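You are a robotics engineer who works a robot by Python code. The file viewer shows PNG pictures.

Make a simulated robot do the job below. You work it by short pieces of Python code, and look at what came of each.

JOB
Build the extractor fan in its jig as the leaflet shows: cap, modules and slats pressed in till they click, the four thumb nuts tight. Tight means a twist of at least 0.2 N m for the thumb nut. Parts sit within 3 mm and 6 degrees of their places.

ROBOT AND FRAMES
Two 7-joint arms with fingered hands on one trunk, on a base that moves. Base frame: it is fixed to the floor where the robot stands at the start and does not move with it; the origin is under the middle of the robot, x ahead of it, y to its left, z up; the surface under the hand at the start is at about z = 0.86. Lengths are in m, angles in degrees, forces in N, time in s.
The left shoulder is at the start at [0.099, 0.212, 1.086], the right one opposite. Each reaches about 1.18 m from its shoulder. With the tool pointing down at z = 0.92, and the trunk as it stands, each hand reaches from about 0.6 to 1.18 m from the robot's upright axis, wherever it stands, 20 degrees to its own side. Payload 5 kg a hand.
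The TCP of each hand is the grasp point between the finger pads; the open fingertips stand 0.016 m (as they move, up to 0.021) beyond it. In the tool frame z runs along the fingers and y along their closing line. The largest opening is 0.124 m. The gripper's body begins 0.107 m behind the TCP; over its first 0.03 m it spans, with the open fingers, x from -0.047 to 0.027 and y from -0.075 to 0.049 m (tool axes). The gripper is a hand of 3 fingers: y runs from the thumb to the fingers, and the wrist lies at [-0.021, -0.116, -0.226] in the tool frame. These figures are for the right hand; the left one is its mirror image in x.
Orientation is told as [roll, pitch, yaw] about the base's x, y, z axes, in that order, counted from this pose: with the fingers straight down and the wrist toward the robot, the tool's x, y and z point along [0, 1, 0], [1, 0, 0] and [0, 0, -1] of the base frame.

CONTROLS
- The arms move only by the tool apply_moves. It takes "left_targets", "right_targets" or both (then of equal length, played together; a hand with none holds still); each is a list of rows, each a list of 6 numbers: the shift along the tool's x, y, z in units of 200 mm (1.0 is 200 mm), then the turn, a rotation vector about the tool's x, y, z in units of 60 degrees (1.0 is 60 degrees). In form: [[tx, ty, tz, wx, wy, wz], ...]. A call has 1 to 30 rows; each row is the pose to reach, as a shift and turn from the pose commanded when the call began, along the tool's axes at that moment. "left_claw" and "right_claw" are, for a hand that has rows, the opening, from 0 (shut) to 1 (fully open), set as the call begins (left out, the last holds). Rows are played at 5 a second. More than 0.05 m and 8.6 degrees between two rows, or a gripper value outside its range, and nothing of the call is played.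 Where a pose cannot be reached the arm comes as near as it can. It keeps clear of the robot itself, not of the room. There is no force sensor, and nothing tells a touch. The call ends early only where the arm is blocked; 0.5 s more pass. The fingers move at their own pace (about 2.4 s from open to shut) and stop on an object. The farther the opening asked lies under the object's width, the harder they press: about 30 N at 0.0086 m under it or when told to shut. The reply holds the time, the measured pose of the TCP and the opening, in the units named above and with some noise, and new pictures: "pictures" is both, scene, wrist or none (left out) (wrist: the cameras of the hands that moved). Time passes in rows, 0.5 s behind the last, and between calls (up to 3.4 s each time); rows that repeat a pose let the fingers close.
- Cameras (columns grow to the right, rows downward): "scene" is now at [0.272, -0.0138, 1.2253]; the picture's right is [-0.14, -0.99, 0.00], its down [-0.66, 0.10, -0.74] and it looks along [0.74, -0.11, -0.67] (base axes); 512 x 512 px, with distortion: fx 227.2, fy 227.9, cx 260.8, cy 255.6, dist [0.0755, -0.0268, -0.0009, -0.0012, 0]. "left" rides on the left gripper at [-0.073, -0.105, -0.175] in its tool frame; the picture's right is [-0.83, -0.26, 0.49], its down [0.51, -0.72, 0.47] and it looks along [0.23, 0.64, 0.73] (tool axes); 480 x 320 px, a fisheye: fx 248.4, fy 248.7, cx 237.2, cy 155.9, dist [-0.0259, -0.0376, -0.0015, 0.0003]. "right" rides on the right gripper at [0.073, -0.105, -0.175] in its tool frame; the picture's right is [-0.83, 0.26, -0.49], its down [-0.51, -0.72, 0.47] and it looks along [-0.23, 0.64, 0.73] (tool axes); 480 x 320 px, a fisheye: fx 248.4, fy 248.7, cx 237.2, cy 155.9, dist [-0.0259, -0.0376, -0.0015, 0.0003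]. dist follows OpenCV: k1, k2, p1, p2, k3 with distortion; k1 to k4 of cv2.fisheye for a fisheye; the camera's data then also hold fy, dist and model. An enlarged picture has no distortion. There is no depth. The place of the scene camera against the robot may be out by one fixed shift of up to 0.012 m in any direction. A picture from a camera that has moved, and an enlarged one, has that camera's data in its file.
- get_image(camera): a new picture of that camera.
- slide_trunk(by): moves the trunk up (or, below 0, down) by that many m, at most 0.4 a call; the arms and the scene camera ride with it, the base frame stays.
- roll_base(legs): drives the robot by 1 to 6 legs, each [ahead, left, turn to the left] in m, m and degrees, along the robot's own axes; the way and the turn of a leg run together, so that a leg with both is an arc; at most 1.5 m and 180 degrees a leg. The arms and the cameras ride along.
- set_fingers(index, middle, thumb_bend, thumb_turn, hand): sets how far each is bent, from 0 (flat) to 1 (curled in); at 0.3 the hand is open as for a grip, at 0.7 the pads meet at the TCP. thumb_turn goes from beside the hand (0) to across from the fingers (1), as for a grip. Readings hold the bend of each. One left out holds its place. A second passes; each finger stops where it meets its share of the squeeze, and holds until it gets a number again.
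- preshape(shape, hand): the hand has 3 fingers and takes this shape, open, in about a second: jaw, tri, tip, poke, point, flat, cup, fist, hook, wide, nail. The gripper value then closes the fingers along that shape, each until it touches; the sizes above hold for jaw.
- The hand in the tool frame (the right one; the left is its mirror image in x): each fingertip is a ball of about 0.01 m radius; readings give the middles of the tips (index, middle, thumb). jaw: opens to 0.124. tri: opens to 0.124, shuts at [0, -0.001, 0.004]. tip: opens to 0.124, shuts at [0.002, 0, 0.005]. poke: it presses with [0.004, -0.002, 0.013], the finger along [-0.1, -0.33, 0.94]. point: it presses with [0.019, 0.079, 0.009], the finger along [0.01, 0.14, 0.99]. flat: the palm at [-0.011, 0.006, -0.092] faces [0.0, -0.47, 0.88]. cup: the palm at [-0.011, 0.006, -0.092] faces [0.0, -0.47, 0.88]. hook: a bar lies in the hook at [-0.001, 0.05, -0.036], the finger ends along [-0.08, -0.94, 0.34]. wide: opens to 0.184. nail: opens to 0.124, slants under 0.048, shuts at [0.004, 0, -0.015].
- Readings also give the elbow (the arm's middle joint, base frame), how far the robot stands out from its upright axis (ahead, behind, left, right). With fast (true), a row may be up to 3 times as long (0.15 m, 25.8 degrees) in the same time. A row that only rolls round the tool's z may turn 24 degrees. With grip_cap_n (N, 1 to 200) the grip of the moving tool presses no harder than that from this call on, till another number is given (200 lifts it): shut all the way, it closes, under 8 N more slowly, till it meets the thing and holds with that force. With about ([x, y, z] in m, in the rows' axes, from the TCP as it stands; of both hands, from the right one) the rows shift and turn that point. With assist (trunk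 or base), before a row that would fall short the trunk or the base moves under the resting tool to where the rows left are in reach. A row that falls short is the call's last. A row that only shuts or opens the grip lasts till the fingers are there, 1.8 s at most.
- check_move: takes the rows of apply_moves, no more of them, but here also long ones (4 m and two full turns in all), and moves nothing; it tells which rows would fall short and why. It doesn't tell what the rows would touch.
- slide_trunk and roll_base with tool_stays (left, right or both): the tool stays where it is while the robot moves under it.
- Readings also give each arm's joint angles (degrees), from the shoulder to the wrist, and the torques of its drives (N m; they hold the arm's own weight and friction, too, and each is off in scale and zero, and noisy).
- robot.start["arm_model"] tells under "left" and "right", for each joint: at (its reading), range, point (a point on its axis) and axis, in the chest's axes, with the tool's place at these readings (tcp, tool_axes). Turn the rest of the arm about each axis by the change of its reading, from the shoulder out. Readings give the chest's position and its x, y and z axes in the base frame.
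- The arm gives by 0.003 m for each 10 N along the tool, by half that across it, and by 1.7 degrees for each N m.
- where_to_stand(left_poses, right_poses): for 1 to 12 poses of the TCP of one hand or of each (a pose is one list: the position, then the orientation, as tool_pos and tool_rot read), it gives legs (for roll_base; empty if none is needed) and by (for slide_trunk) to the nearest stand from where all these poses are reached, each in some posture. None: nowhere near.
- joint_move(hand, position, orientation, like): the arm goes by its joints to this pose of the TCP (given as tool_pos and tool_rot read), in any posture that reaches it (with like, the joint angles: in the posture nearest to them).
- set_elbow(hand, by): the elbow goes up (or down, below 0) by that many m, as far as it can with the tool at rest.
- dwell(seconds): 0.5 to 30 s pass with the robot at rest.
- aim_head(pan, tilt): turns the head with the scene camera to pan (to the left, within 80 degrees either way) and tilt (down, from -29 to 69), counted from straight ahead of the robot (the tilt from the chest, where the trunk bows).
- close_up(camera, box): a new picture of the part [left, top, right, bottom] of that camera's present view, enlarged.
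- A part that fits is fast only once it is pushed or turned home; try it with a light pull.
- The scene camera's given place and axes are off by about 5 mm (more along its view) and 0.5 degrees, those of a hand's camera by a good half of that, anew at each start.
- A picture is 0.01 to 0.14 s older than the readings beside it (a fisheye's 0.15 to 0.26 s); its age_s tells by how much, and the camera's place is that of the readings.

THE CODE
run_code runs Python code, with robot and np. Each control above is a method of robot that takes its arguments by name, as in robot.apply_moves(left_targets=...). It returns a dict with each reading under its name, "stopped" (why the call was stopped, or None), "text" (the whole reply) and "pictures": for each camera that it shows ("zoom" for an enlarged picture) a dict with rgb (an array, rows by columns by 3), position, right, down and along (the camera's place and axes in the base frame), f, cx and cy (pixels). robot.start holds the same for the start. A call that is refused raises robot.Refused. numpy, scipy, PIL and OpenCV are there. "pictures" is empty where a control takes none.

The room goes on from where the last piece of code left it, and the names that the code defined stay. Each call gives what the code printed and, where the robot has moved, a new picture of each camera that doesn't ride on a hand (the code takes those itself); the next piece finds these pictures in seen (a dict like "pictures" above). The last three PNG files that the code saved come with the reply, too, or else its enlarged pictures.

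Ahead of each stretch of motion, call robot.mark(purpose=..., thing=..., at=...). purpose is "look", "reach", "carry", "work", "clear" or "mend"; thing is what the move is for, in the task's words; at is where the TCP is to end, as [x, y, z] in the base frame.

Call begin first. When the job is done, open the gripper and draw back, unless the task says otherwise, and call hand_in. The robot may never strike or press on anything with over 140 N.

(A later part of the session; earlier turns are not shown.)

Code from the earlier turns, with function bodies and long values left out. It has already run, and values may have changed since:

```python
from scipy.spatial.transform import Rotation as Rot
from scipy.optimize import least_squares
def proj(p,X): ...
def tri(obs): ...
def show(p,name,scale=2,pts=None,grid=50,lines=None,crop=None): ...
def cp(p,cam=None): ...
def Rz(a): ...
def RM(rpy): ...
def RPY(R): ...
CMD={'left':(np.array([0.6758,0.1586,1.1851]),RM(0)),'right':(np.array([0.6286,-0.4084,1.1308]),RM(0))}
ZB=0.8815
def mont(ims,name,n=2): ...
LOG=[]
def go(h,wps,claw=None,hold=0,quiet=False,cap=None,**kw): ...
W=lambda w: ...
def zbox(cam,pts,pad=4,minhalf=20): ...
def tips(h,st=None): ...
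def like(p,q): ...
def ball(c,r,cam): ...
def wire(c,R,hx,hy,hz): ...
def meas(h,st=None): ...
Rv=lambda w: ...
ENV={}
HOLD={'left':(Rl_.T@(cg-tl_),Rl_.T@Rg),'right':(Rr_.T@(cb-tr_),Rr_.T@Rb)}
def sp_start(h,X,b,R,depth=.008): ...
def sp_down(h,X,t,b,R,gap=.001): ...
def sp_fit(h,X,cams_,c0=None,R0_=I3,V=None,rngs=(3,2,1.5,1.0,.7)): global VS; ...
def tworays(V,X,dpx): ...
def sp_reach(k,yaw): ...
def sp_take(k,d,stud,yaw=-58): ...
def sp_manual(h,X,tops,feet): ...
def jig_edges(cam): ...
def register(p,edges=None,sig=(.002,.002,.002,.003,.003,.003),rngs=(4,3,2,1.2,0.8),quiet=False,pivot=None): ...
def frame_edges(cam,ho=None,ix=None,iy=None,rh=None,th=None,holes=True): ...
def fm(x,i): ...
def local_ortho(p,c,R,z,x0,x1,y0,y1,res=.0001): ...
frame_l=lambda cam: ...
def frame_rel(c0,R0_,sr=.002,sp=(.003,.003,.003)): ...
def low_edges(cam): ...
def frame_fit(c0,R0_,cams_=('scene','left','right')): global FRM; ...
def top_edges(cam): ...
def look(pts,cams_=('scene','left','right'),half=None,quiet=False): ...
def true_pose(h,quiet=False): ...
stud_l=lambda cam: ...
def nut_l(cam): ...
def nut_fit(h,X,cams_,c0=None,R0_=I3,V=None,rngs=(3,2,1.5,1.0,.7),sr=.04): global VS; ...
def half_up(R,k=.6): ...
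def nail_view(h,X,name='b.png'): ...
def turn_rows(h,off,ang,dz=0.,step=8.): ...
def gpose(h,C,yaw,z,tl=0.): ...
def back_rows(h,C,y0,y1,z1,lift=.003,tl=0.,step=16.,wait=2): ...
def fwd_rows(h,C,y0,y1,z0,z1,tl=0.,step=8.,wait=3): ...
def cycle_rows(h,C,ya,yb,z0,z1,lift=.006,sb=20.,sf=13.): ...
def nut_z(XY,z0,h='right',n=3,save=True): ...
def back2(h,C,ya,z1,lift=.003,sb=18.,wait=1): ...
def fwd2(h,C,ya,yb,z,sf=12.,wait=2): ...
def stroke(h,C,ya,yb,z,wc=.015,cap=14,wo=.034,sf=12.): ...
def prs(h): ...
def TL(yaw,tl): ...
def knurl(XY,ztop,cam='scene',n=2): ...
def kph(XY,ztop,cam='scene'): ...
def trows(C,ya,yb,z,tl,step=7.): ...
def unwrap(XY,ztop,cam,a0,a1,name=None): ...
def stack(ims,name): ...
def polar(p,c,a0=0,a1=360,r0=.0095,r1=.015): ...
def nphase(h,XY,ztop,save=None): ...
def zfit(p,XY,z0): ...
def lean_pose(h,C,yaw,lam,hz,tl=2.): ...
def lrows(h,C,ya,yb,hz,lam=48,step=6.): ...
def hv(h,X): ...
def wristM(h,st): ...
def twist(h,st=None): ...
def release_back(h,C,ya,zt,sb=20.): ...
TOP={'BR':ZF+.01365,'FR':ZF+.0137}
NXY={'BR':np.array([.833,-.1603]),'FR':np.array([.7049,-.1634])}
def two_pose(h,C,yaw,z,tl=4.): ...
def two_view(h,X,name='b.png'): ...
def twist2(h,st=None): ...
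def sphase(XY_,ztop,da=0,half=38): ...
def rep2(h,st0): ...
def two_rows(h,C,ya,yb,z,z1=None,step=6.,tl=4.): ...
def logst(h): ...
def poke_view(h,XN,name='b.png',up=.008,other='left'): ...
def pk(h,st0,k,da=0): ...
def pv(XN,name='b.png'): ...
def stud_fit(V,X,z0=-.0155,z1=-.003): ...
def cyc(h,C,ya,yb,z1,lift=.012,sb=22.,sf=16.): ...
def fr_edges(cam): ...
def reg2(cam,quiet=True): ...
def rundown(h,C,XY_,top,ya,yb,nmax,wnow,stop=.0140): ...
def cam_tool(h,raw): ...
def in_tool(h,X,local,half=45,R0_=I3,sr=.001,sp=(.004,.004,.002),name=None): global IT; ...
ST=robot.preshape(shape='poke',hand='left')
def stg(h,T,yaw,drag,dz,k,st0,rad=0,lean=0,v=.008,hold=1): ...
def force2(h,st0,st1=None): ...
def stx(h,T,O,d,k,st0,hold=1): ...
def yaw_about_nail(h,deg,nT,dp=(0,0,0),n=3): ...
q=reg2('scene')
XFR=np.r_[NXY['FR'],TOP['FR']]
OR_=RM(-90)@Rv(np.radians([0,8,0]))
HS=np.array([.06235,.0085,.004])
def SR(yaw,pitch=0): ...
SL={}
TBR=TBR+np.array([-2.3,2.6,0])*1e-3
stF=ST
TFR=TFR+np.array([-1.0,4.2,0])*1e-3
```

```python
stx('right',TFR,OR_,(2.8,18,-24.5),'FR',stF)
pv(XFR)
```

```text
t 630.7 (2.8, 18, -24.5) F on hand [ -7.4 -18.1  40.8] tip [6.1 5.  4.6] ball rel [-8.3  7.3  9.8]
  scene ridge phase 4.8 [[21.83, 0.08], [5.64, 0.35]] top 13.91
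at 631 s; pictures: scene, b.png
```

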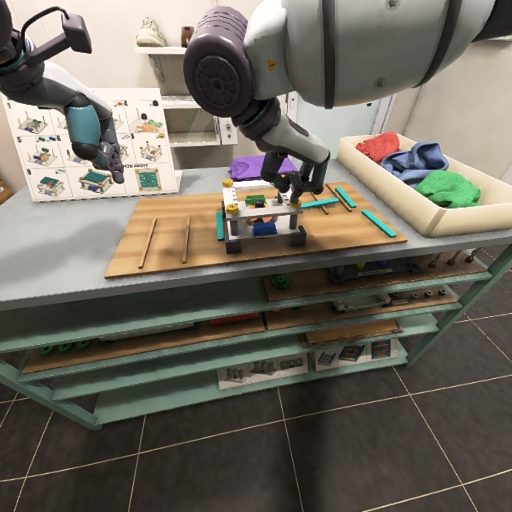

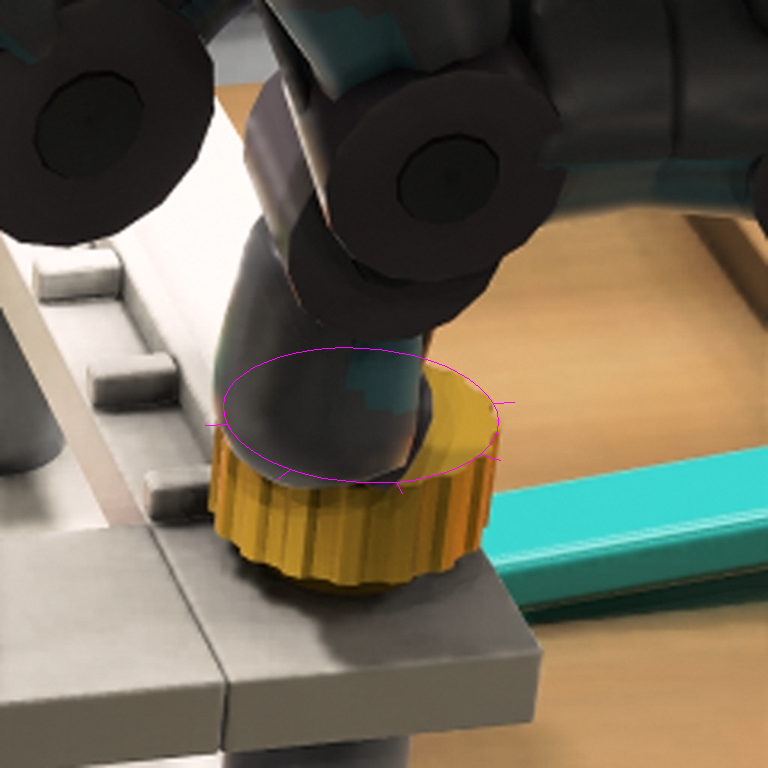

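```python
def crank_rows(T,O,steps,nT):
    rows=[]
    for d,dy in steps:
        R1=Rz(dy)@O; rows.append((T+np.array(d)*1e-3+(O-R1)@nT,R1))
    return rows
nTR=np.array([.0025,.009,.014])
TF2=TFR+np.array([.6,-1.8,0])*1e-3
r=crank_rows(TF2,OR_,[((0,5,-8),0),((0,3,4),2),((0,0,3),5),((0,0,-9),5)],nTR)
go('right',[(p,R_,.012) for p,R_ in r],blend=.003,hold=1,quiet=True,cap=200)
print(force2('right',stF)[0].round(1),((tips('right')[0]-XFR)*1000).round(1)); pv(XFR); sphase(NXY['FR'],TOP['FR'])
```

```text
[ 0.  -2.2  8.8] [-8.2  3.4 10.3]
  scene ridge phase 7.2 [[6.09, 0.27], [7.91, 0.37]] top 14.09
at 633 s; pictures: scene, b.png
```

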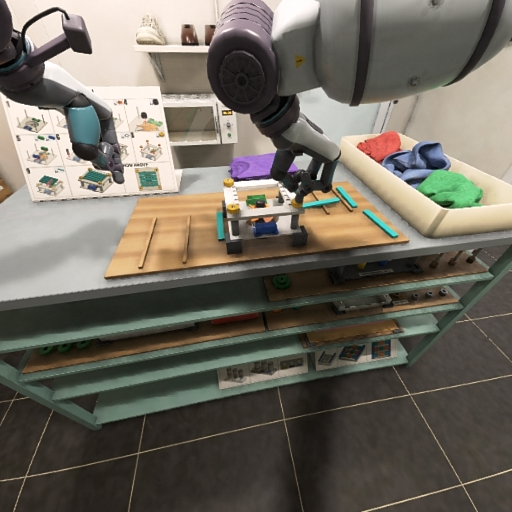

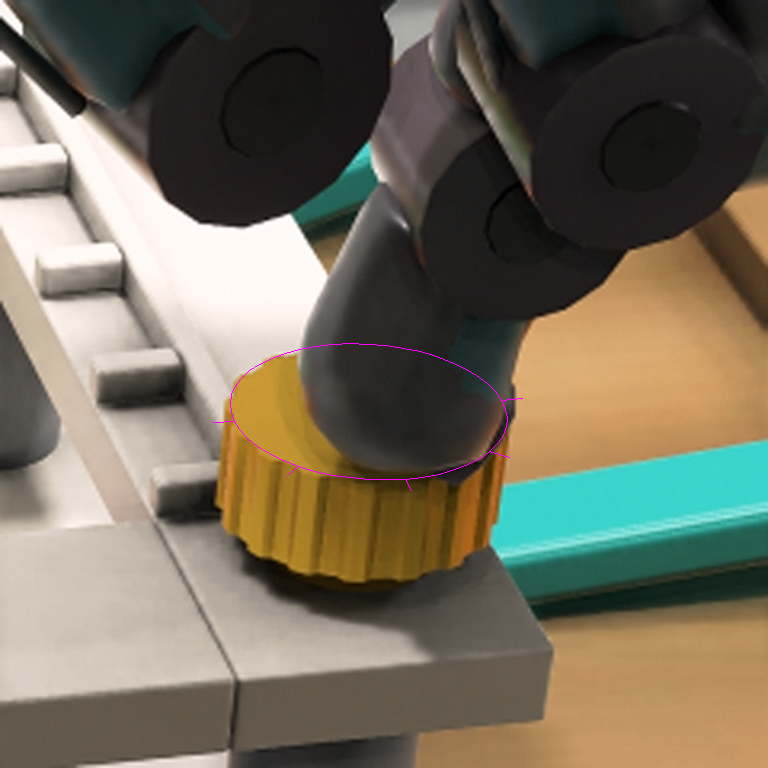

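```python
def crank(h,T,O,steps,nT,k,st0):
    go(h,[(p,R_,.008) for p,R_ in crank_rows(T,O,steps,nT)],blend=.002,hold=1,quiet=True,cap=200)
    print('t',ST['clock'],steps[-1],'F on hand',force2(h,st0)[0].round(1),'tip',(np.array(ST[h+'_fingertips'])[0]*1000).round(1),'ball rel',((tips(h)[0]-np.r_[NXY[k],TOP[k]])*1000).round(1)); sphase(NXY[k],TOP[k])
crank('right',TF2,OR_,[((1.2,9,-31),5),((1.8,18,-35),2)],nTR,'FR',stF)
pv(XFR)
```

```text
t 634.4 ((1.8, 18, -35), 2) F on hand [ -1.9 -13.8  64.3] tip [3.2 9.1 6.4] ball rel [-9.3  4.2  8.1]
  scene ridge phase 5.4 [[10.93, 0.11], [4.42, 0.37]] top 14.01
at 634 s; pictures: scene, b.png
```

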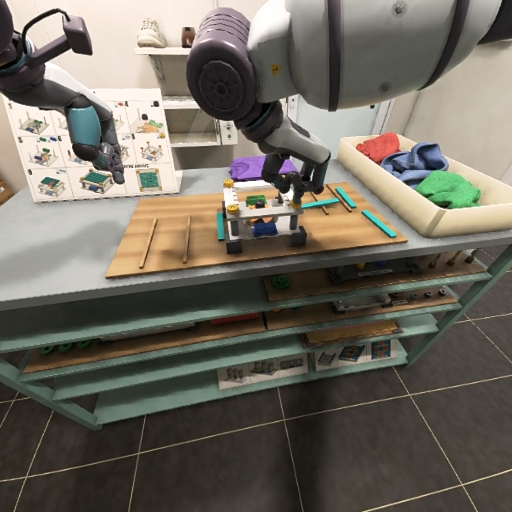

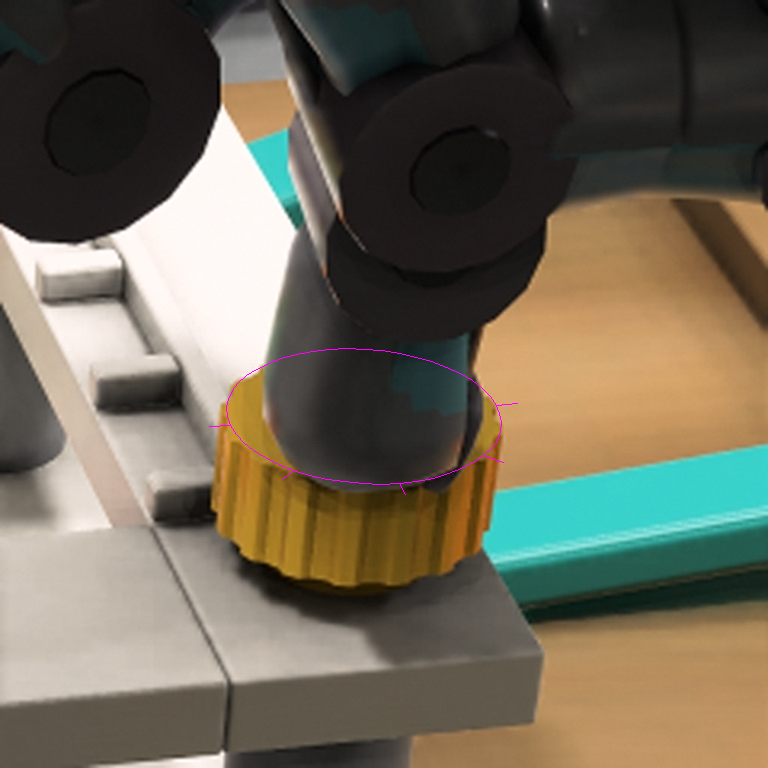

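```python
crank('right',TF2,OR_,[((2.2,21.5,-34),-1)],nTR,'FR',stF)
pv(XFR)
```

```text
t 635.5 ((2.2, 21.5, -34), -1) F on hand [ -1.3 -23.8  62.3] tip [3.7 6.7 6. ] ball rel [-7.9  6.3  8.8]
  scene ridge phase 0.6 [[6.2, 0.09], [22.16, 0.36]] top 13.88
at 635 s; pictures: scene, b.png
```

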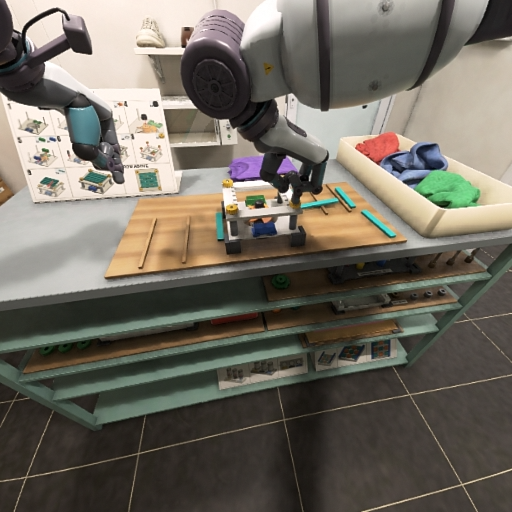

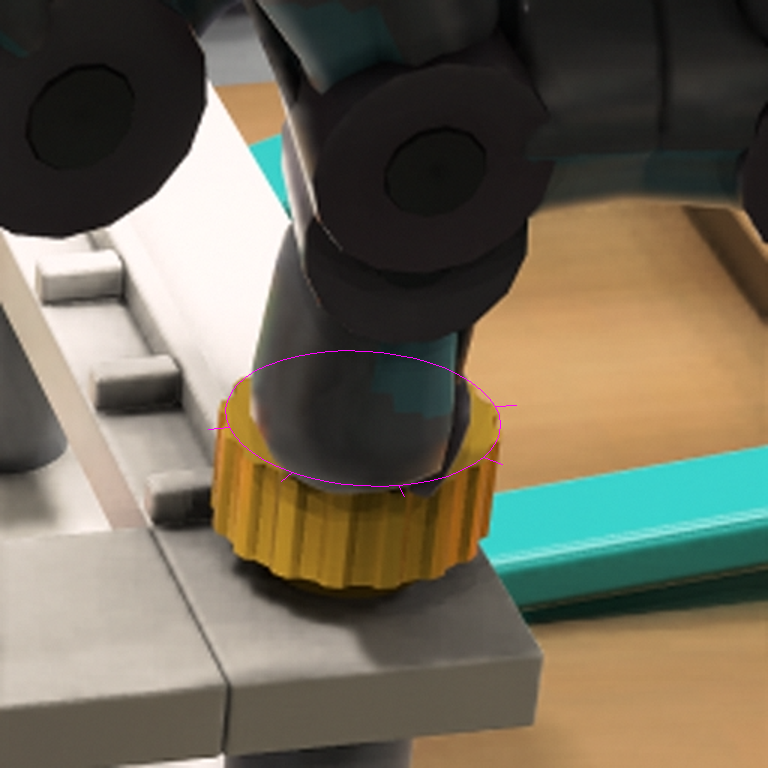

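```python
crank('right',TF2,OR_,[((2.6,23.3,-34),-3)],nTR,'FR',stF)
pv(XFR)
```

```text
!! clock: 636.3
left_tool_pos: [0.7311, 0.1929, 1.0413]
left_tool_rot: [-0.2, 0.1, 0.5]
left_width: 0.0
left_shape: poke
left_bend: [0.71, 0.93, 1.0, 1.0]
left_fingertips: [[-0.0055, 0.0015, 0.0042], [0.0133, -0.0038, -0.0565], [-0.0076, -0.0045, -0.0499]]
left_joint angles: [149.1, 54.7, -94.7, 116.7, 75.5, -79.4, 63.9]
left_joint torques: [31.62, -5.5, 13.79, -3.44, -0.77, 0.54, 0.63]
left_elbow: [0.3784, 0.5841, 1.2036]
right_tool_pos: [0.6972, -0.1456, 0.9861]
right_tool_rot: [9.3, -2.3, -92.0]
right_width: 0.0001
right_shape: poke
right_bend: [0.73, 0.93, 1.0, 1.0]
right_fingertips: [[0.0064, -0.0059, 0.0013], [-0.0131, -0.0049, -0.0568], [0.0084, -0.0069, -0.0489]]
right_joint angles: [155.6, 30.5, -111.5, 110.1, -86.4, 112.7, -14.3]
right_joint torques: [35.46, -1.19, 13.77, -5.9, -0.57, 1.36, 0.21]
right_elbow: [0.4786, -0.4232, 1.2879]
right joints allow a turn about the tool's z of: [200.0, -140.0]
trunk travel left (down, up): [-0.278, 0.286]
robot x, y, heading: [0.0002, 0.0045, 0.4]
stands out: [0.783, 0.296, 0.663, 0.51]
chest position: [0.084, 0.0019, 1.1001]
chest axes: [[0.8077, 0.0021, -0.5896], [-0.0034, 1.0, -0.0011], [0.5896, 0.0029, 0.8077]]
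head pan, tilt: [-8.3, 42.0]
stopped in row 2 (right hand): the arm was blocked; the commanded pose is now the measured one
t 636.3 ((2.6, 23.3, -34), -3) F on hand [ 0.6  0.4 -0.8] tip [ 6.4 -5.9  1.3] ball rel [-0.8 24.4  7. ]
  scene ridge phase 0.6 [[0.57, 0.4], [0.57, 0.39]] top 13.92
at 636 s; pictures: scene, b.png
```

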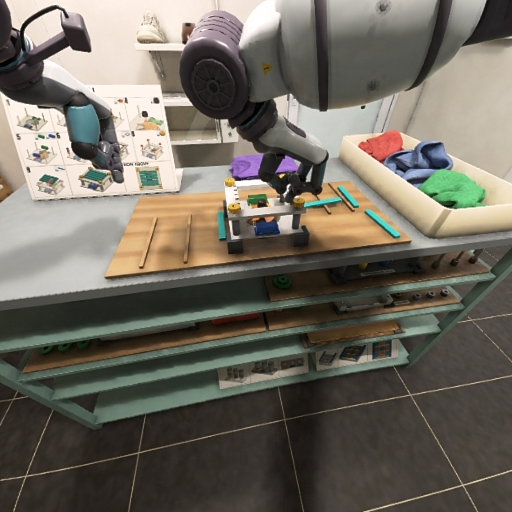

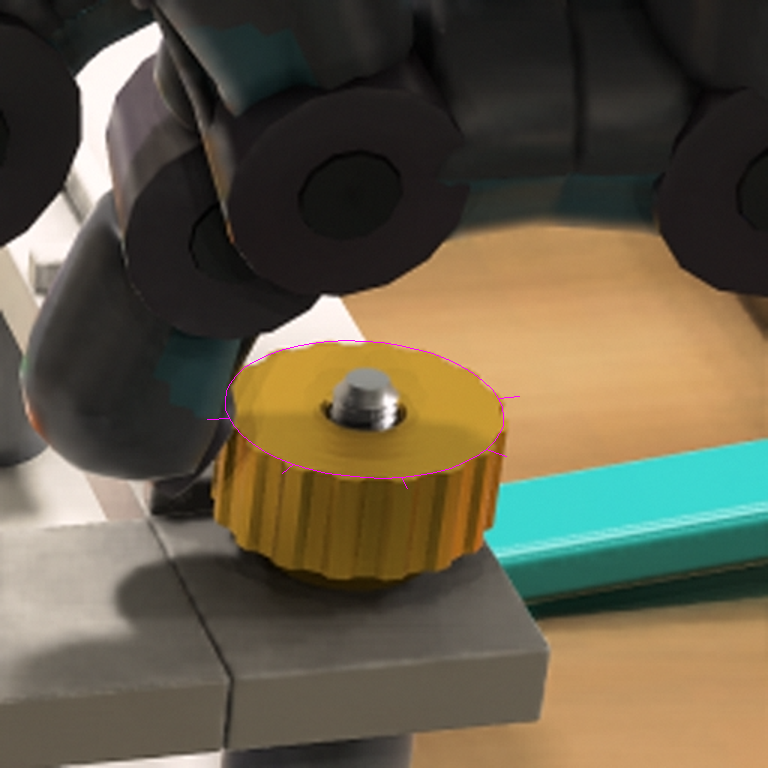

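```python
import re,ast
def cmd_pose(h):
    def ft(row):
        t=robot.check_move(**{h+'_targets':[row]})['text']; return np.array(ast.literal_eval(re.search(r'base frame\): (\[\[.*\]\])',t).group(1))).mean(0)
    P=[ft(list(np.eye(3)[i]*s*9)+[0,0,0]) for i in range(3) for s in (1,-1)]
    M=np.array([(P[2*i]-P[2*i+1])/3.6 for i in range(3)]).T; U,_,Vt=np.linalg.svd(M); R_=U@Vt
    return np.mean(P,0)-R_@np.mean(ST[h+'_fingertips'],0),R_
for h in ('left','right'):
    p,R_=cmd_pose(h); print(h,p.round(4),RPY(R_).round(2),'| CMD',CMD[h][0].round(4),RPY(CMD[h][1]).round(2),'| meas',ST[h+'_tool_pos'],ST[h+'_tool_rot'])
for c,s in LOG[-14:]: print(s['clock'],s['robot x, y, heading'],s['chest position'],s['left_tool_pos'])
q=reg2('scene',quiet=False); show(q,'a.png',2,grid=0)
```

```text
Traceback (most recent call last):
  File "code258", line 9, in <module>
    p,R_=cmd_pose(h); print(h,p.round(4),RPY(R_).round(2),'| CMD',CMD[h][0].round(4),RPY(CMD[h][1]).round(2),'| meas',ST[h+'_tool_pos'],ST[h+'_tool_rot'])
         ~~~~~~~~^^^
  File "code258", line 5, in cmd_pose
    P=[ft(list(np.eye(3)[i]*s*9)+[0,0,0]) for i in range(3) for s in (1,-1)]
       ~~^^^^^^^^^^^^^^^^^^^^^^^^^^^^^^^^
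  File "code258", line 4, in ft
    t=robot.check_move(**{h+'_targets':[row]})['text']; return np.array(ast.literal_eval(re.search(r'base frame\): (\[\[.*\]\])',t).group(1))).mean(0)
      ~~~~~~~~~~~~~~~~^^^^^^^^^^^^^^^^^^^^^^^^
Refused: 9.0 is not a number from -7.5 to 7.5
at 636 s; pictures: none, as the robot has not moved
```

```python
def cmd_pose(h):
    def ft(row):
        t=robot.check_move(**{h+'_targets':[row]})['text']; return np.array(ast.literal_eval(re.search(r'base frame\): (\[\[.*\]\])',t).group(1))).mean(0)
    P=[ft(list(np.eye(3)[i]*s*4.37)+[0,0,0]) for i in range(3) for s in (1,-1)]
    M=np.array([(P[2*i]-P[2*i+1]) for i in range(3)]).T; U,_,Vt=np.linalg.svd(M); R_=U@Vt
    return np.mean(P,0)-R_@np.mean(ST[h+'_fingertips'],0),R_
for h in ('left','right'):
    p,R_=cmd_pose(h); print(h,p.round(4),RPY(R_).round(2),'| CMD',CMD[h][0].round(4),RPY(CMD[h][1]).round(2),'| meas',ST[h+'_tool_pos'],ST[h+'_tool_rot'])
for c,s in LOG[-14:]: print(s['clock'],s['robot x, y, heading'],s['chest position'],s['left_tool_pos'])
q=reg2('scene',quiet=False); show(q,'a.png',2,grid=0)
```

```text
left [0.7282 0.1895 1.0416] [-0.16  0.03  0.29] | CMD [0.73 0.19 1.04] [0. 0. 0.] | meas [0.7311, 0.1929, 1.0413] [-0.2, 0.1, 0.5]
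right [ 0.6953 -0.1485  0.9875] [  9.34  -2.09 -92.23] | CMD [ 0.6944 -0.1387  0.9589] [  8.   0. -93.] | meas [0.6972, -0.1456, 0.9861] [9.3, -2.3, -92.0]
619.7 [-0.0014, 0.0012, 0.2] [0.079, -0.0001, 1.0992] [0.7255, 0.1882, 1.0427]
620.6 [-0.0014, 0.0012, 0.2] [0.0786, -0.0003, 1.0992] [0.7249, 0.1895, 1.0444]
621.5 [0.0013, -0.0, 0.2] [0.0785, -0.0024, 1.0993] [0.7245, 0.1877, 1.0435]
622.6 [0.0014, 0.0001, 0.3] [0.0772, -0.0028, 1.0994] [0.7223, 0.1872, 1.0445]
623.5 [0.0014, 0.0001, 0.3] [0.0768, -0.0029, 1.0994] [0.7218, 0.1873, 1.0449]
626.4 [0.0014, 0.0002, 0.3] [0.0808, 0.0004, 1.1005] [0.7291, 0.1891, 1.042]
627.6 [0.0014, 0.0002, 0.3] [0.082, 0.0009, 1.1008] [0.7287, 0.1886, 1.0417]
628.9 [0.0014, 0.0001, 0.3] [0.0775, -0.0011, 1.1002] [0.7256, 0.1887, 1.044]
629.8 [0.0013, 0.0001, 0.3] [0.0769, -0.001, 1.1007] [0.7238, 0.1889, 1.0457]
630.7 [0.0013, 0.0001, 0.3] [0.0781, -0.0012, 1.0999] [0.7252, 0.1875, 1.0457]
632.7 [0.0014, 0.0002, 0.3] [0.0817, 0.0005, 1.0996] [0.7276, 0.189, 1.0412]
634.4 [0.0014, 0.0002, 0.3] [0.0765, 0.0, 1.1014] [0.7218, 0.1897, 1.0447]
635.5 [0.0013, -0.0, 0.3] [0.0771, -0.0011, 1.0997] [0.7238, 0.1863, 1.0446]
636.3 [0.0002, 0.0045, 0.4] [0.084, 0.0019, 1.1001] [0.7311, 0.1929, 1.0413]
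reg scene [-1.1 -1.1  0.7] [-0.07 -0.02  0.34] bias 0.05 [(92, 140, 0.07)] [0.83 0.13 0.45]
at 636 s; pictures: scene, a.png
```

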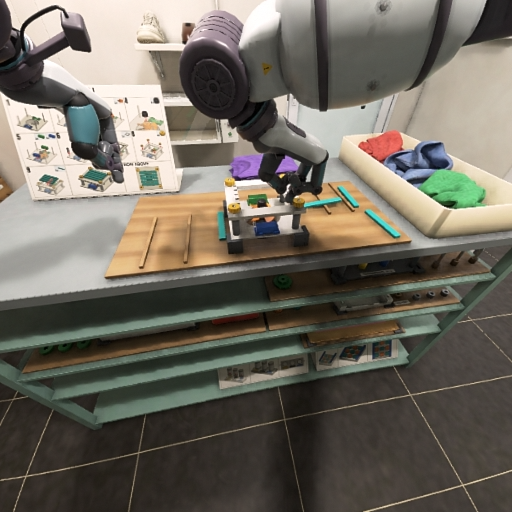

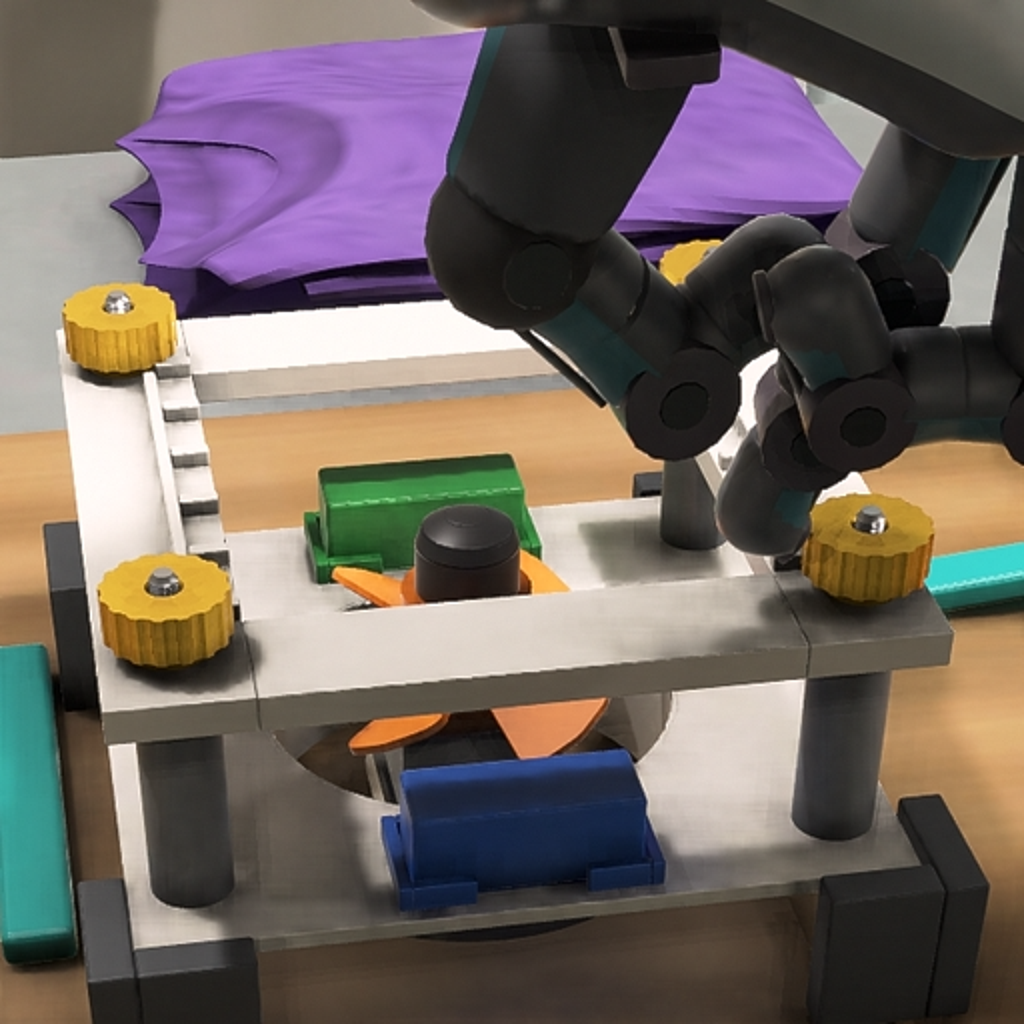

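```python
p,R_=cmd_pose('right'); dR=Rot.from_euler('xyz',[-.16,.03,.29],degrees=True).as_matrix()
CMD['right']=(p-np.array([-.1,-.7,2.5])*1e-3,dR.T@R_); print(CMD['right'][0],RPY(CMD['right'][1]))
seen_=set()
for c,s in LOG:
    for h in ('left','right'):
        if s.get(h+'_shape')=='nail':
            key=(h,round(s[h+'_width'],3))
            if key in seen_: continue
            seen_.add(key); t=np.array(s[h+'_fingertips'])*1000
            print(s['clock'],h,s[h+'_width'],t[0],t[2],s[h+'_bend'],np.round(s[h+'_tool_pos'],4),s[h+'_tool_rot'])
print(HOLD)
```

```text
[ 0.6954 -0.1478  0.985 ] [  9.3588  -1.9336 -92.5247]
{'left': (array([-0.0018, -0.0008,  0.0025]), array([[1., 0., 0.],
       [0., 1., 0.],
       [0., 0., 1.]])), 'right': (array([ 0.003, -0.001,  0.003]), array([[1., 0., 0.],
       [0., 1., 0.],
       [0., 0., 1.]]))}
at 636 s; pictures: scene
```

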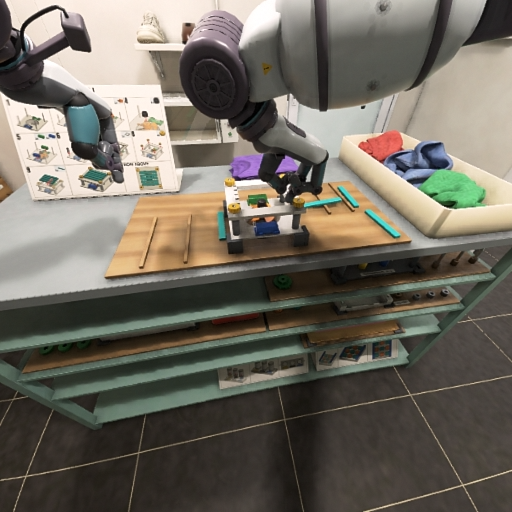

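```python
for k in SL: ENV[k]=('b',SL[k][0],SL[k][1],HS)
for i,y in enumerate((-.289,-.3595)): ENV['battR%d'%i]=('b',np.array([.886,y,ZB+.004]),Rz(1.3),np.array([.09,.004,.004]))
c1=np.array([.7306,-.405,ZB+.008])
robot.mark(purpose='reach',thing='slat 1',at=(c1+[-.0035,0,.002]).tolist())
p0=CMD['right'][0]
go('right',[(p0+[0,.003,.04],RM(-90)@Rv(np.radians([0,6,0]))),(np.r_[.715,-.27,1.025],-86),(c1+[-.0035,0,.045],-83)],blend=.03,cap=200)
ST=robot.preshape(shape='nail',hand='right'); logst('right'); prs('right')
go('right',[(c1+[-.0035,0,.025],-83)],claw=W(.028),v=.004,hold=5,cap=200)
prs('right')
qs=reg2('scene'); t=tips('right')
a=like(zbox('scene',[c1+[0,0,.03]],minhalf=24),qs); b=cp(zbox('right',[c1+[0,0,.02]],minhalf=45))
mont([show(p,None,1.5,lines=[ball(x,.0093,p['position']) for x in t[[0,2]]]+wire(*SL['S1'][:2],*HS),grid=0) for p in (a,b)],'a.png')
```

```text
right pos [ 0.73   -0.4065  0.9302] rot [0.1, 0.1, -83.0] err mm [ 2.9 -1.5  4.4] deg [ 0.1 -0.1 -0. ] w 0.0001 tips [[0.0052, 0.0011, 0.0044], [-0.0131, -0.0049, -0.0568], [0.0086, -0.005, -0.0495]]
   q [155.2, 55.4, -119.5, 107.2, -104.6, 104.3, -51.8] tq [31.15, -11.46, 15.28, -3.66, -0.95, 0.75, 0.34]
t 639.1 stopped None chest [0.0841, -0.0001, 1.1001]
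t 640.0 err [ 2.5 -1.1  4.7] [0.2, 0.0, -83.0] w 0.112 tips [[-0.5, 61.8, 5.7], [-0.8, -67.6, 2.7]]
right pos [ 0.7286 -0.4064  0.9103] rot [0.2, 0.0, -83.0] err mm [ 1.5 -1.4  4.5] deg [ 0.  -0.2 -0. ] w 0.028 tips [[0.0046, 0.0242, -0.0149], [-0.012, -0.0042, -0.0571], [0.0031, -0.0252, -0.0158]]
   q [153.5, 55.7, -119.9, 107.7, -105.8, 103.3, -50.7] tq [31.08, -11.12, 15.0, -4.21, -0.91, 0.86, 0.28]
t 642.7 stopped None chest [0.0838, -0.0001, 1.1001]
t 642.7 err [ 1.5 -1.4  4.5] [0.2, 0.0, -83.0] w 0.028 tips [[4.6, 24.2, -14.9], [3.1, -25.2, -15.8]]
at 643 s; pictures: scene, a.png
```

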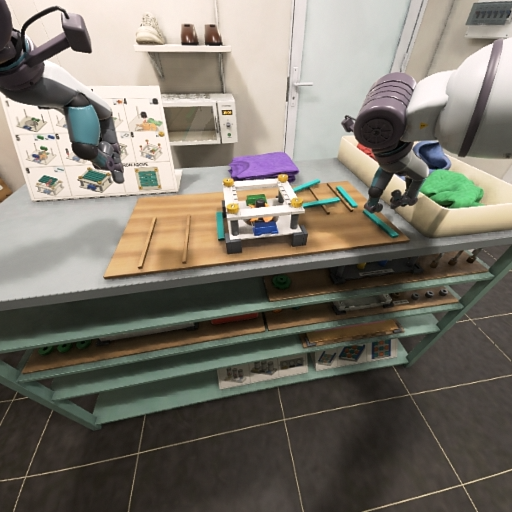

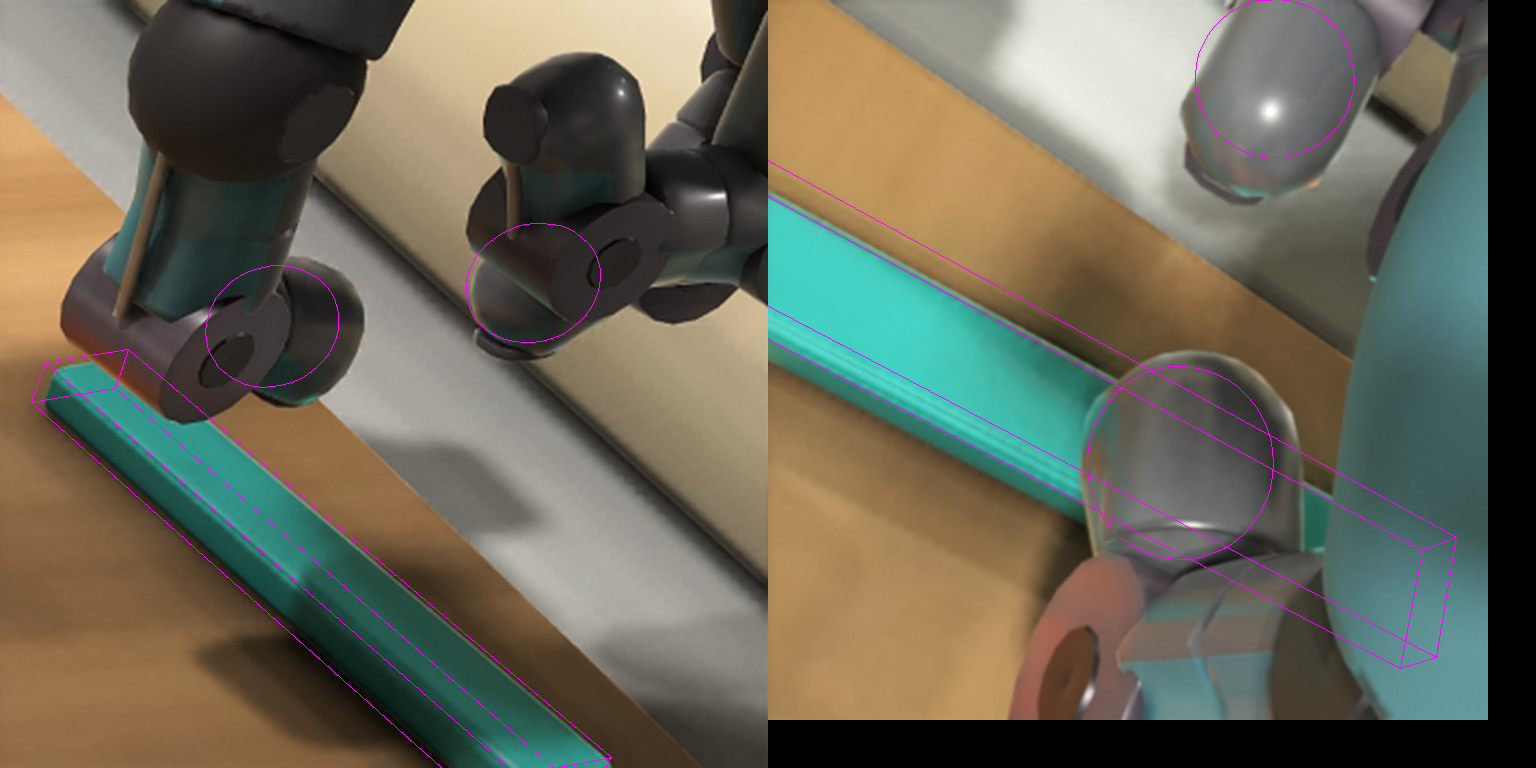

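```python
CMD['right']=(CMD['right'][0]+[.001,-.0007,.0027],CMD['right'][1])
r=robot.get_image(camera='right'); print({k:r[k] for k in r if k.startswith('right')})
t=tips('right'); X=t[[0,2]].mean(0)+[0,0,-.008]
A=cp(zbox('scene',[X],minhalf=16)); B=cp(zbox('right',[X],minhalf=42)); 
show(A,'a.png',2,grid=25); show(B,'b.png',2,grid=25)
```

```text
{}
at 643 s; pictures: a.png, b.png
```

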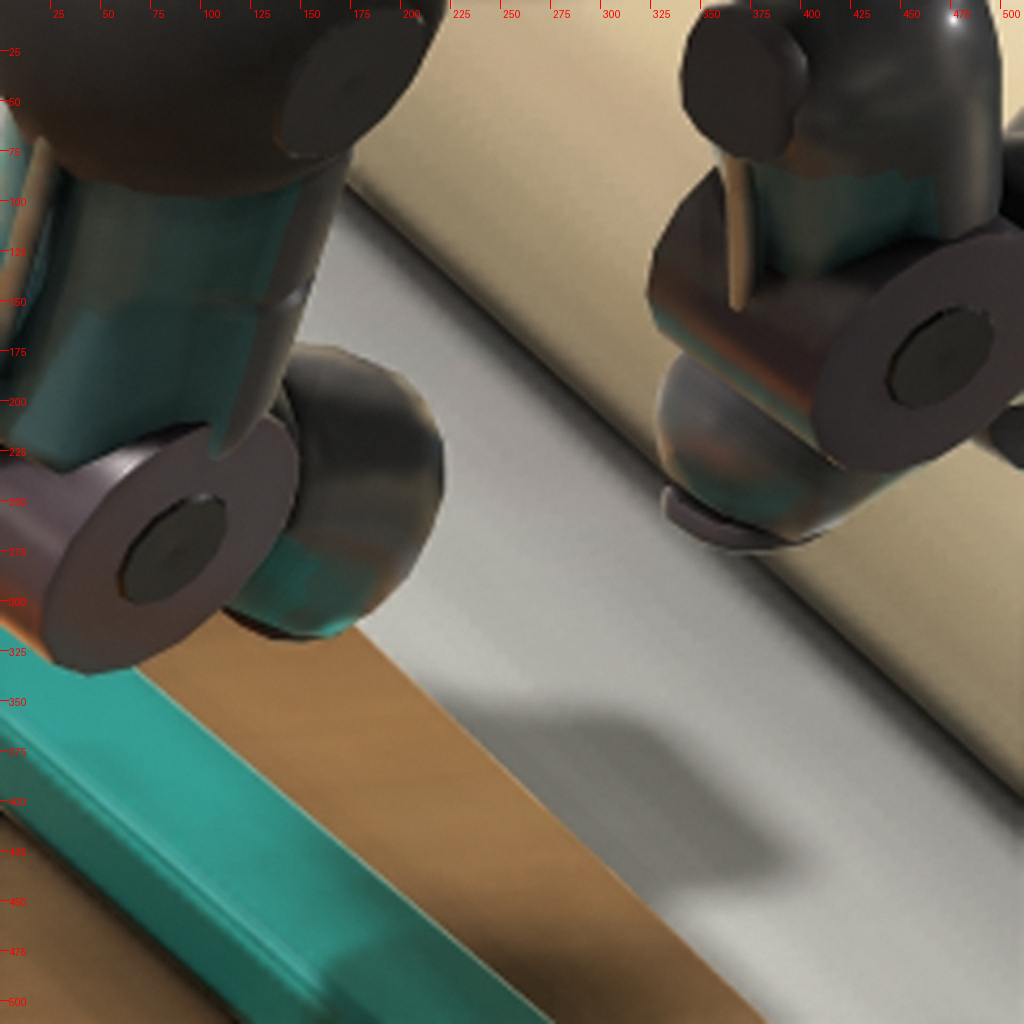

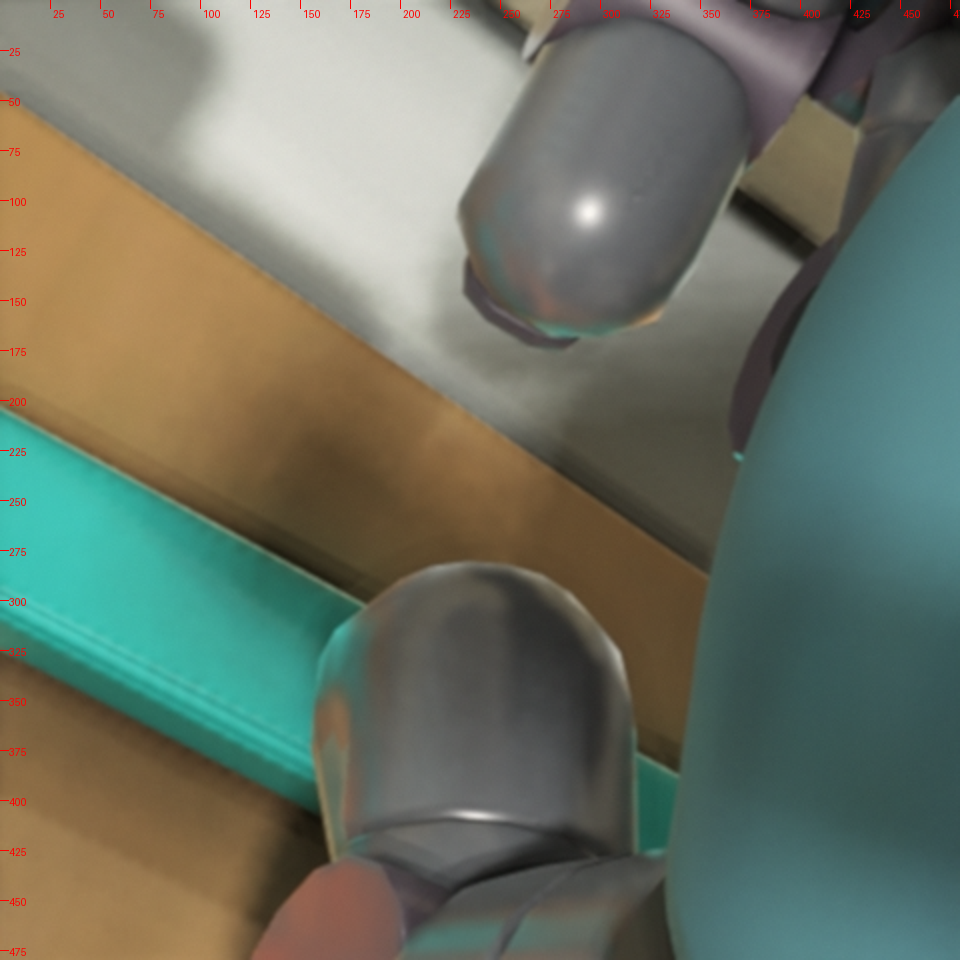

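```python
pos,Rh=cam_tool('right',zbox('right',[X],minhalf=42))
qr=reg2('right'); print(qr['reg'].round(4)); qs=reg2('scene'); print(qs['reg'].round(4))
for nm,ua,ub,ra,rb in (('index',(390,210),(290,108),61,60),('thumb',(150,245),(237,360),72,80),('nail far',(332,250),(232,138),0,0),('nail near',(372,275),(284,172),0,0)):
    Xx,e=tri([(A,ua),(B,ub)]); print(nm,'tool',(Rh.T@(Xx-pos)*1000).round(1),'res',(e*1000).round(1),'r',round(ra/A['f']*np.linalg.norm(Xx-A['position'])*1000,1),round(rb/B['f']*np.linalg.norm(Xx-B['position'])*1000,1))
print(pos,meas('right')[0])
```

```text
[0. 0. 0. 0. 0. 0.]
[-0.0017 -0.0013  0.0012 -0.0011  0.0002  0.0039]
index tool [  3.2  22.7 -13.3] res [0.4 0.4] r 11.5 9.7
thumb tool [  1.8 -22.9 -15.6] res [0.5 0.5] r 12.9 11.5
nail far tool [ 7.4 18.8 -4. ] res [0.6 0.6] r 0.0 0.0
nail near tool [-2.7 17.5 -5.3] res [0.9 0.9] r 0.0 0.0
[ 0.7284 -0.405   0.9092] [ 0.7286 -0.4064  0.9103]
at 643 s; pictures: 2788_zoom.png, 2790_zoom.png, 2792_zoom.png
```

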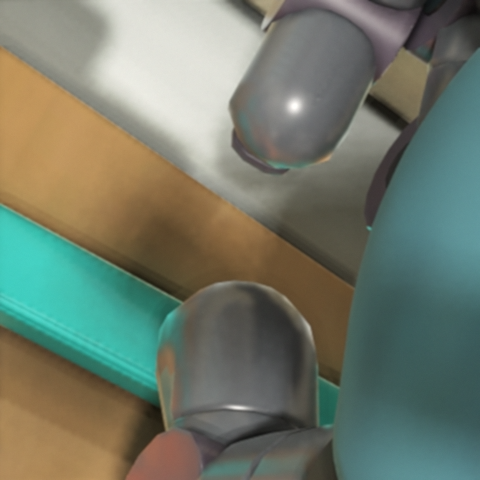

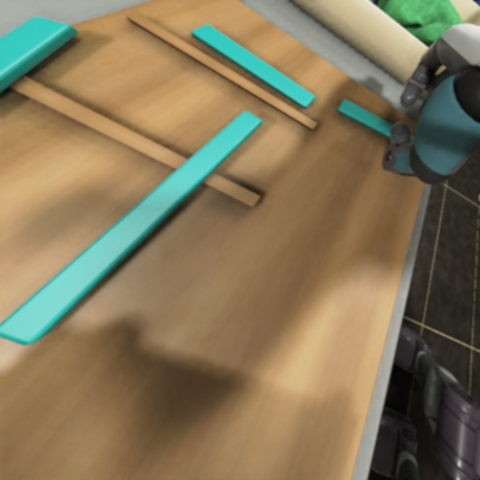

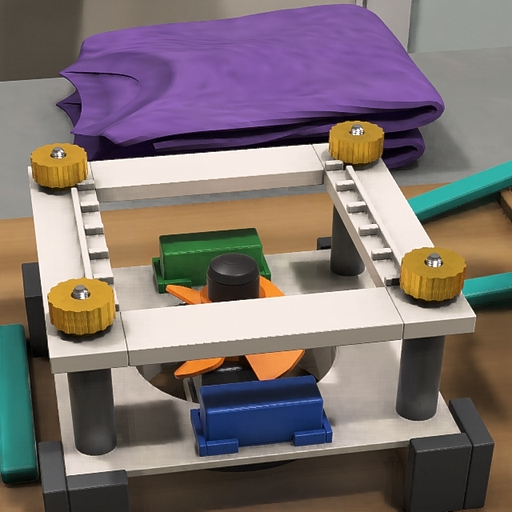

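```python
from scipy.ndimage import map_coordinates, gaussian_filter
def sil_pts(h,r,cam,step=.002):
    hi=np.array(h)-r; out=[]
    for ax in range(3):
        a,b=[i for i in range(3) if i!=ax]
        for sa in(1,-1):
            for sb in(1,-1):
                n=max(2,int(2*hi[ax]/(step if ax==0 else step/2)))
                for t in (np.arange(n)+.5)/n*2-1:
                    s=np.zeros(3); s[ax]=t; s[a]=sa; s[b]=sb; X=s*hi; v=cam-X
                    if (v[a]*sa>0)==(v[b]*sb>0): continue
                    e=np.eye(3)[ax]; nn=np.cross(e,v); nn/=np.linalg.norm(nn)
                    if nn[a]*sa+nn[b]*sb<0: nn=-nn
                    out.append(np.r_[s,nn,e,ax])
    return np.array(out)
def teal(p):
    if 'teal' not in p:
        I=p['rgb'].astype(float); R_,G_,B_=I[...,0],I[...,1],I[...,2]; m=np.minimum(G_,B_*1.15)
        p['teal']=gaussian_filter(m-R_,.8); p['tealn']=gaussian_filter((m-R_)/(m+R_+20),.8); p['bg']=gaussian_filter((B_-G_)/(G_+20),.8)
    return p['teal'],p['tealn'],p['bg']
def teal_edges(p,X,N,E,rng):
    T,Tn,BG=teal(p); u=proj(p,X); te=proj(p,X+E*1e-4)-u; te/=np.linalg.norm(te,axis=1)[:,None]; n=np.c_[te[:,1],-te[:,0]]
    d=((proj(p,X+N*1e-3)-u)*n).sum(1); n*=np.sign(d)[:,None]; k=np.abs(d)
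    s=np.linspace(-1,1,81); ok=np.zeros(len(X),bool); uf=u.copy(); H,W_=T.shape
    for i in range(len(X)):
        w=max(3.,.5*k[i]); L=rng*k[i]+2*w; q=u[i]+np.outer(s*L,n[i])
        if q.min()<1 or q[:,0].max()>W_-2 or q[:,1].max()>H-2: continue
        f=lambda A:map_coordinates(A,q[:,::-1].T,order=1); t,tn,bg=f(T),f(Tn),f(BG); m=max(2,int(round(w/L*40)))
        js=[j for j in range(2*m,81-2*m) if tn[j]>=.16>tn[j+1] and tn[j-2*m:j-m+1].min()>.2 and tn[j+m:j+2*m+1].max()<.12 and bg[j-m]<.06]
        if not js: continue
        j=min(js,key=lambda j:abs(j-40)); hi_,lo=t[j-m-m//2],t[j+m+m//2]; seg=t[j-m-m//2:j+m+m//2+1]; c=np.where((seg[:-1]>=(hi_+lo)/2)&(seg[1:]<(hi_+lo)/2))[0]
        if not len(c): continue
        c=c[-1]; x=j-m-m//2+c+(seg[c]-(hi_+lo)/2)/(seg[c]-seg[c+1]); uf[i]=u[i]+n[i]*(x-40)/40*L; ok[i]=True
    return uf,n,k,ok
RND=.0015
def fit_slat(views,c0,R0_,sp=(.003,.003,.001),sr=(.5,.5,3),sh=1e-6,rngs=(4,2.5,1.5,1),quiet=False,h0=None,sb=.0002):
    h0=HS if h0 is None else h0; sg=np.r_[np.ones(3)*sp,np.radians(np.ones(3)*sr),np.ones(3)*sh,np.ones(len(views))*sb]; y=np.zeros(len(sg))
    pose=lambda y:(np.array(c0)+y[:3]*sg[:3],R0_@Rv(y[3:6]*sg[3:6]),h0+y[6:9]*sg[6:9])
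    for rg in rngs:
        c,R,h=pose(y); Fd=[]
        for p in views:
            S=sil_pts(h,RND,R.T@(p['position']-c)); X=(S[:,:3]*(h-RND)+RND*S[:,3:6])@R.T+c
            uf,n,k,ok=teal_edges(p,X,S[:,3:6]@R.T,S[:,6:9]@R.T,rg); Fd.append((S[ok],uf[ok],n[ok],k[ok]))
        def f(y,each=False):
            c,R,h=pose(y); r=[((proj(p,(F[0][:,:3]*(h-RND)+(RND+y[9+i]*sb)*F[0][:,3:6])@R.T+c)-F[1])*F[2]).sum(1)/F[3] if len(F[0]) else np.zeros(0) for i,(p,F) in enumerate(zip(views,Fd))]
            if each: return r
            r=np.concatenate(r); cc=max(.2,rg/4); return np.r_[np.sign(r)*np.sqrt(np.log1p((r/cc)**2))*cc/.25*.5,y]
        s_=least_squares(f,y,max_nfev=30); y=s_.x
    c,R,h=pose(y); r=f(y,True); sd=np.sqrt(np.diag(np.linalg.inv(s_.jac.T@s_.jac)))*sg
    if not quiet: print('slat',c.round(4),'roll,pitch,yaw',Rot.from_matrix(R).as_euler('xyz',degrees=True).round(2),'size',(2000*h).round(1),'bias',(y[9:]*sb*1000).round(2),'n',[(len(a),int((F[0][:,9]>0).sum()),round(float(np.median(np.abs(a))),2) if len(a) else 0) for a,F in zip(r,Fd)],'sd',(sd[:3]*1000).round(2),np.degrees(sd[3:6]).round(2))
    return c,R
def sview(cam,c,R,pad=6,q=None):
    p=zbox(cam,np.vstack(wire(c,R,*HS)),pad=pad); return like(p,q) if q is not None else cp(p)
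ims=[]
for k in ('S1','S2','S3'):
    V=[sview(cm,*SL[k][:2]) for cm in('scene','right')]
    c,R=fit_slat(V,*SL[k][:2],sp=.003,sr=(1,1,3),sh=.0006,h0=HS)
    ims+=[show(p,None,1,lines=wire(c,R,*HS),grid=0) for p in V]
mont([ims[i] for i in (0,2,4,1,3,5)],'a.png',n=3)
```

```text
slat [ 0.7291 -0.4021  0.8771] roll,pitch,yaw [ 0.18 -0.17  7.01] size [126.4  16.5   7.8] bias [-0.03  0.09] n [(135, 23, 0.03), (87, 17, 0.03)] sd [0.22 0.16 0.17] [0.93 0.26 0.28]
slat [ 0.8809 -0.3775  0.8771] roll,pitch,yaw [-0.62 -0.29  0.13] size [125.1  15.6   8.2] bias [ 0.07 -0.12] n [(137, 17, 0.03), (154, 34, 0.04)] sd [0.17 0.1  0.13] [0.94 0.2  0.14]
slat [ 0.8448 -0.2723  0.8822] roll,pitch,yaw [  1.12  -6.04 -90.52] size [126.8  16.2   7.8] bias [-0.03  0.09] n [(83, 0, 0.04), (151, 29, 0.07)] sd [0.07 0.15 0.12] [0.97 0.19 0.11]
at 643 s; pictures: a.png
```

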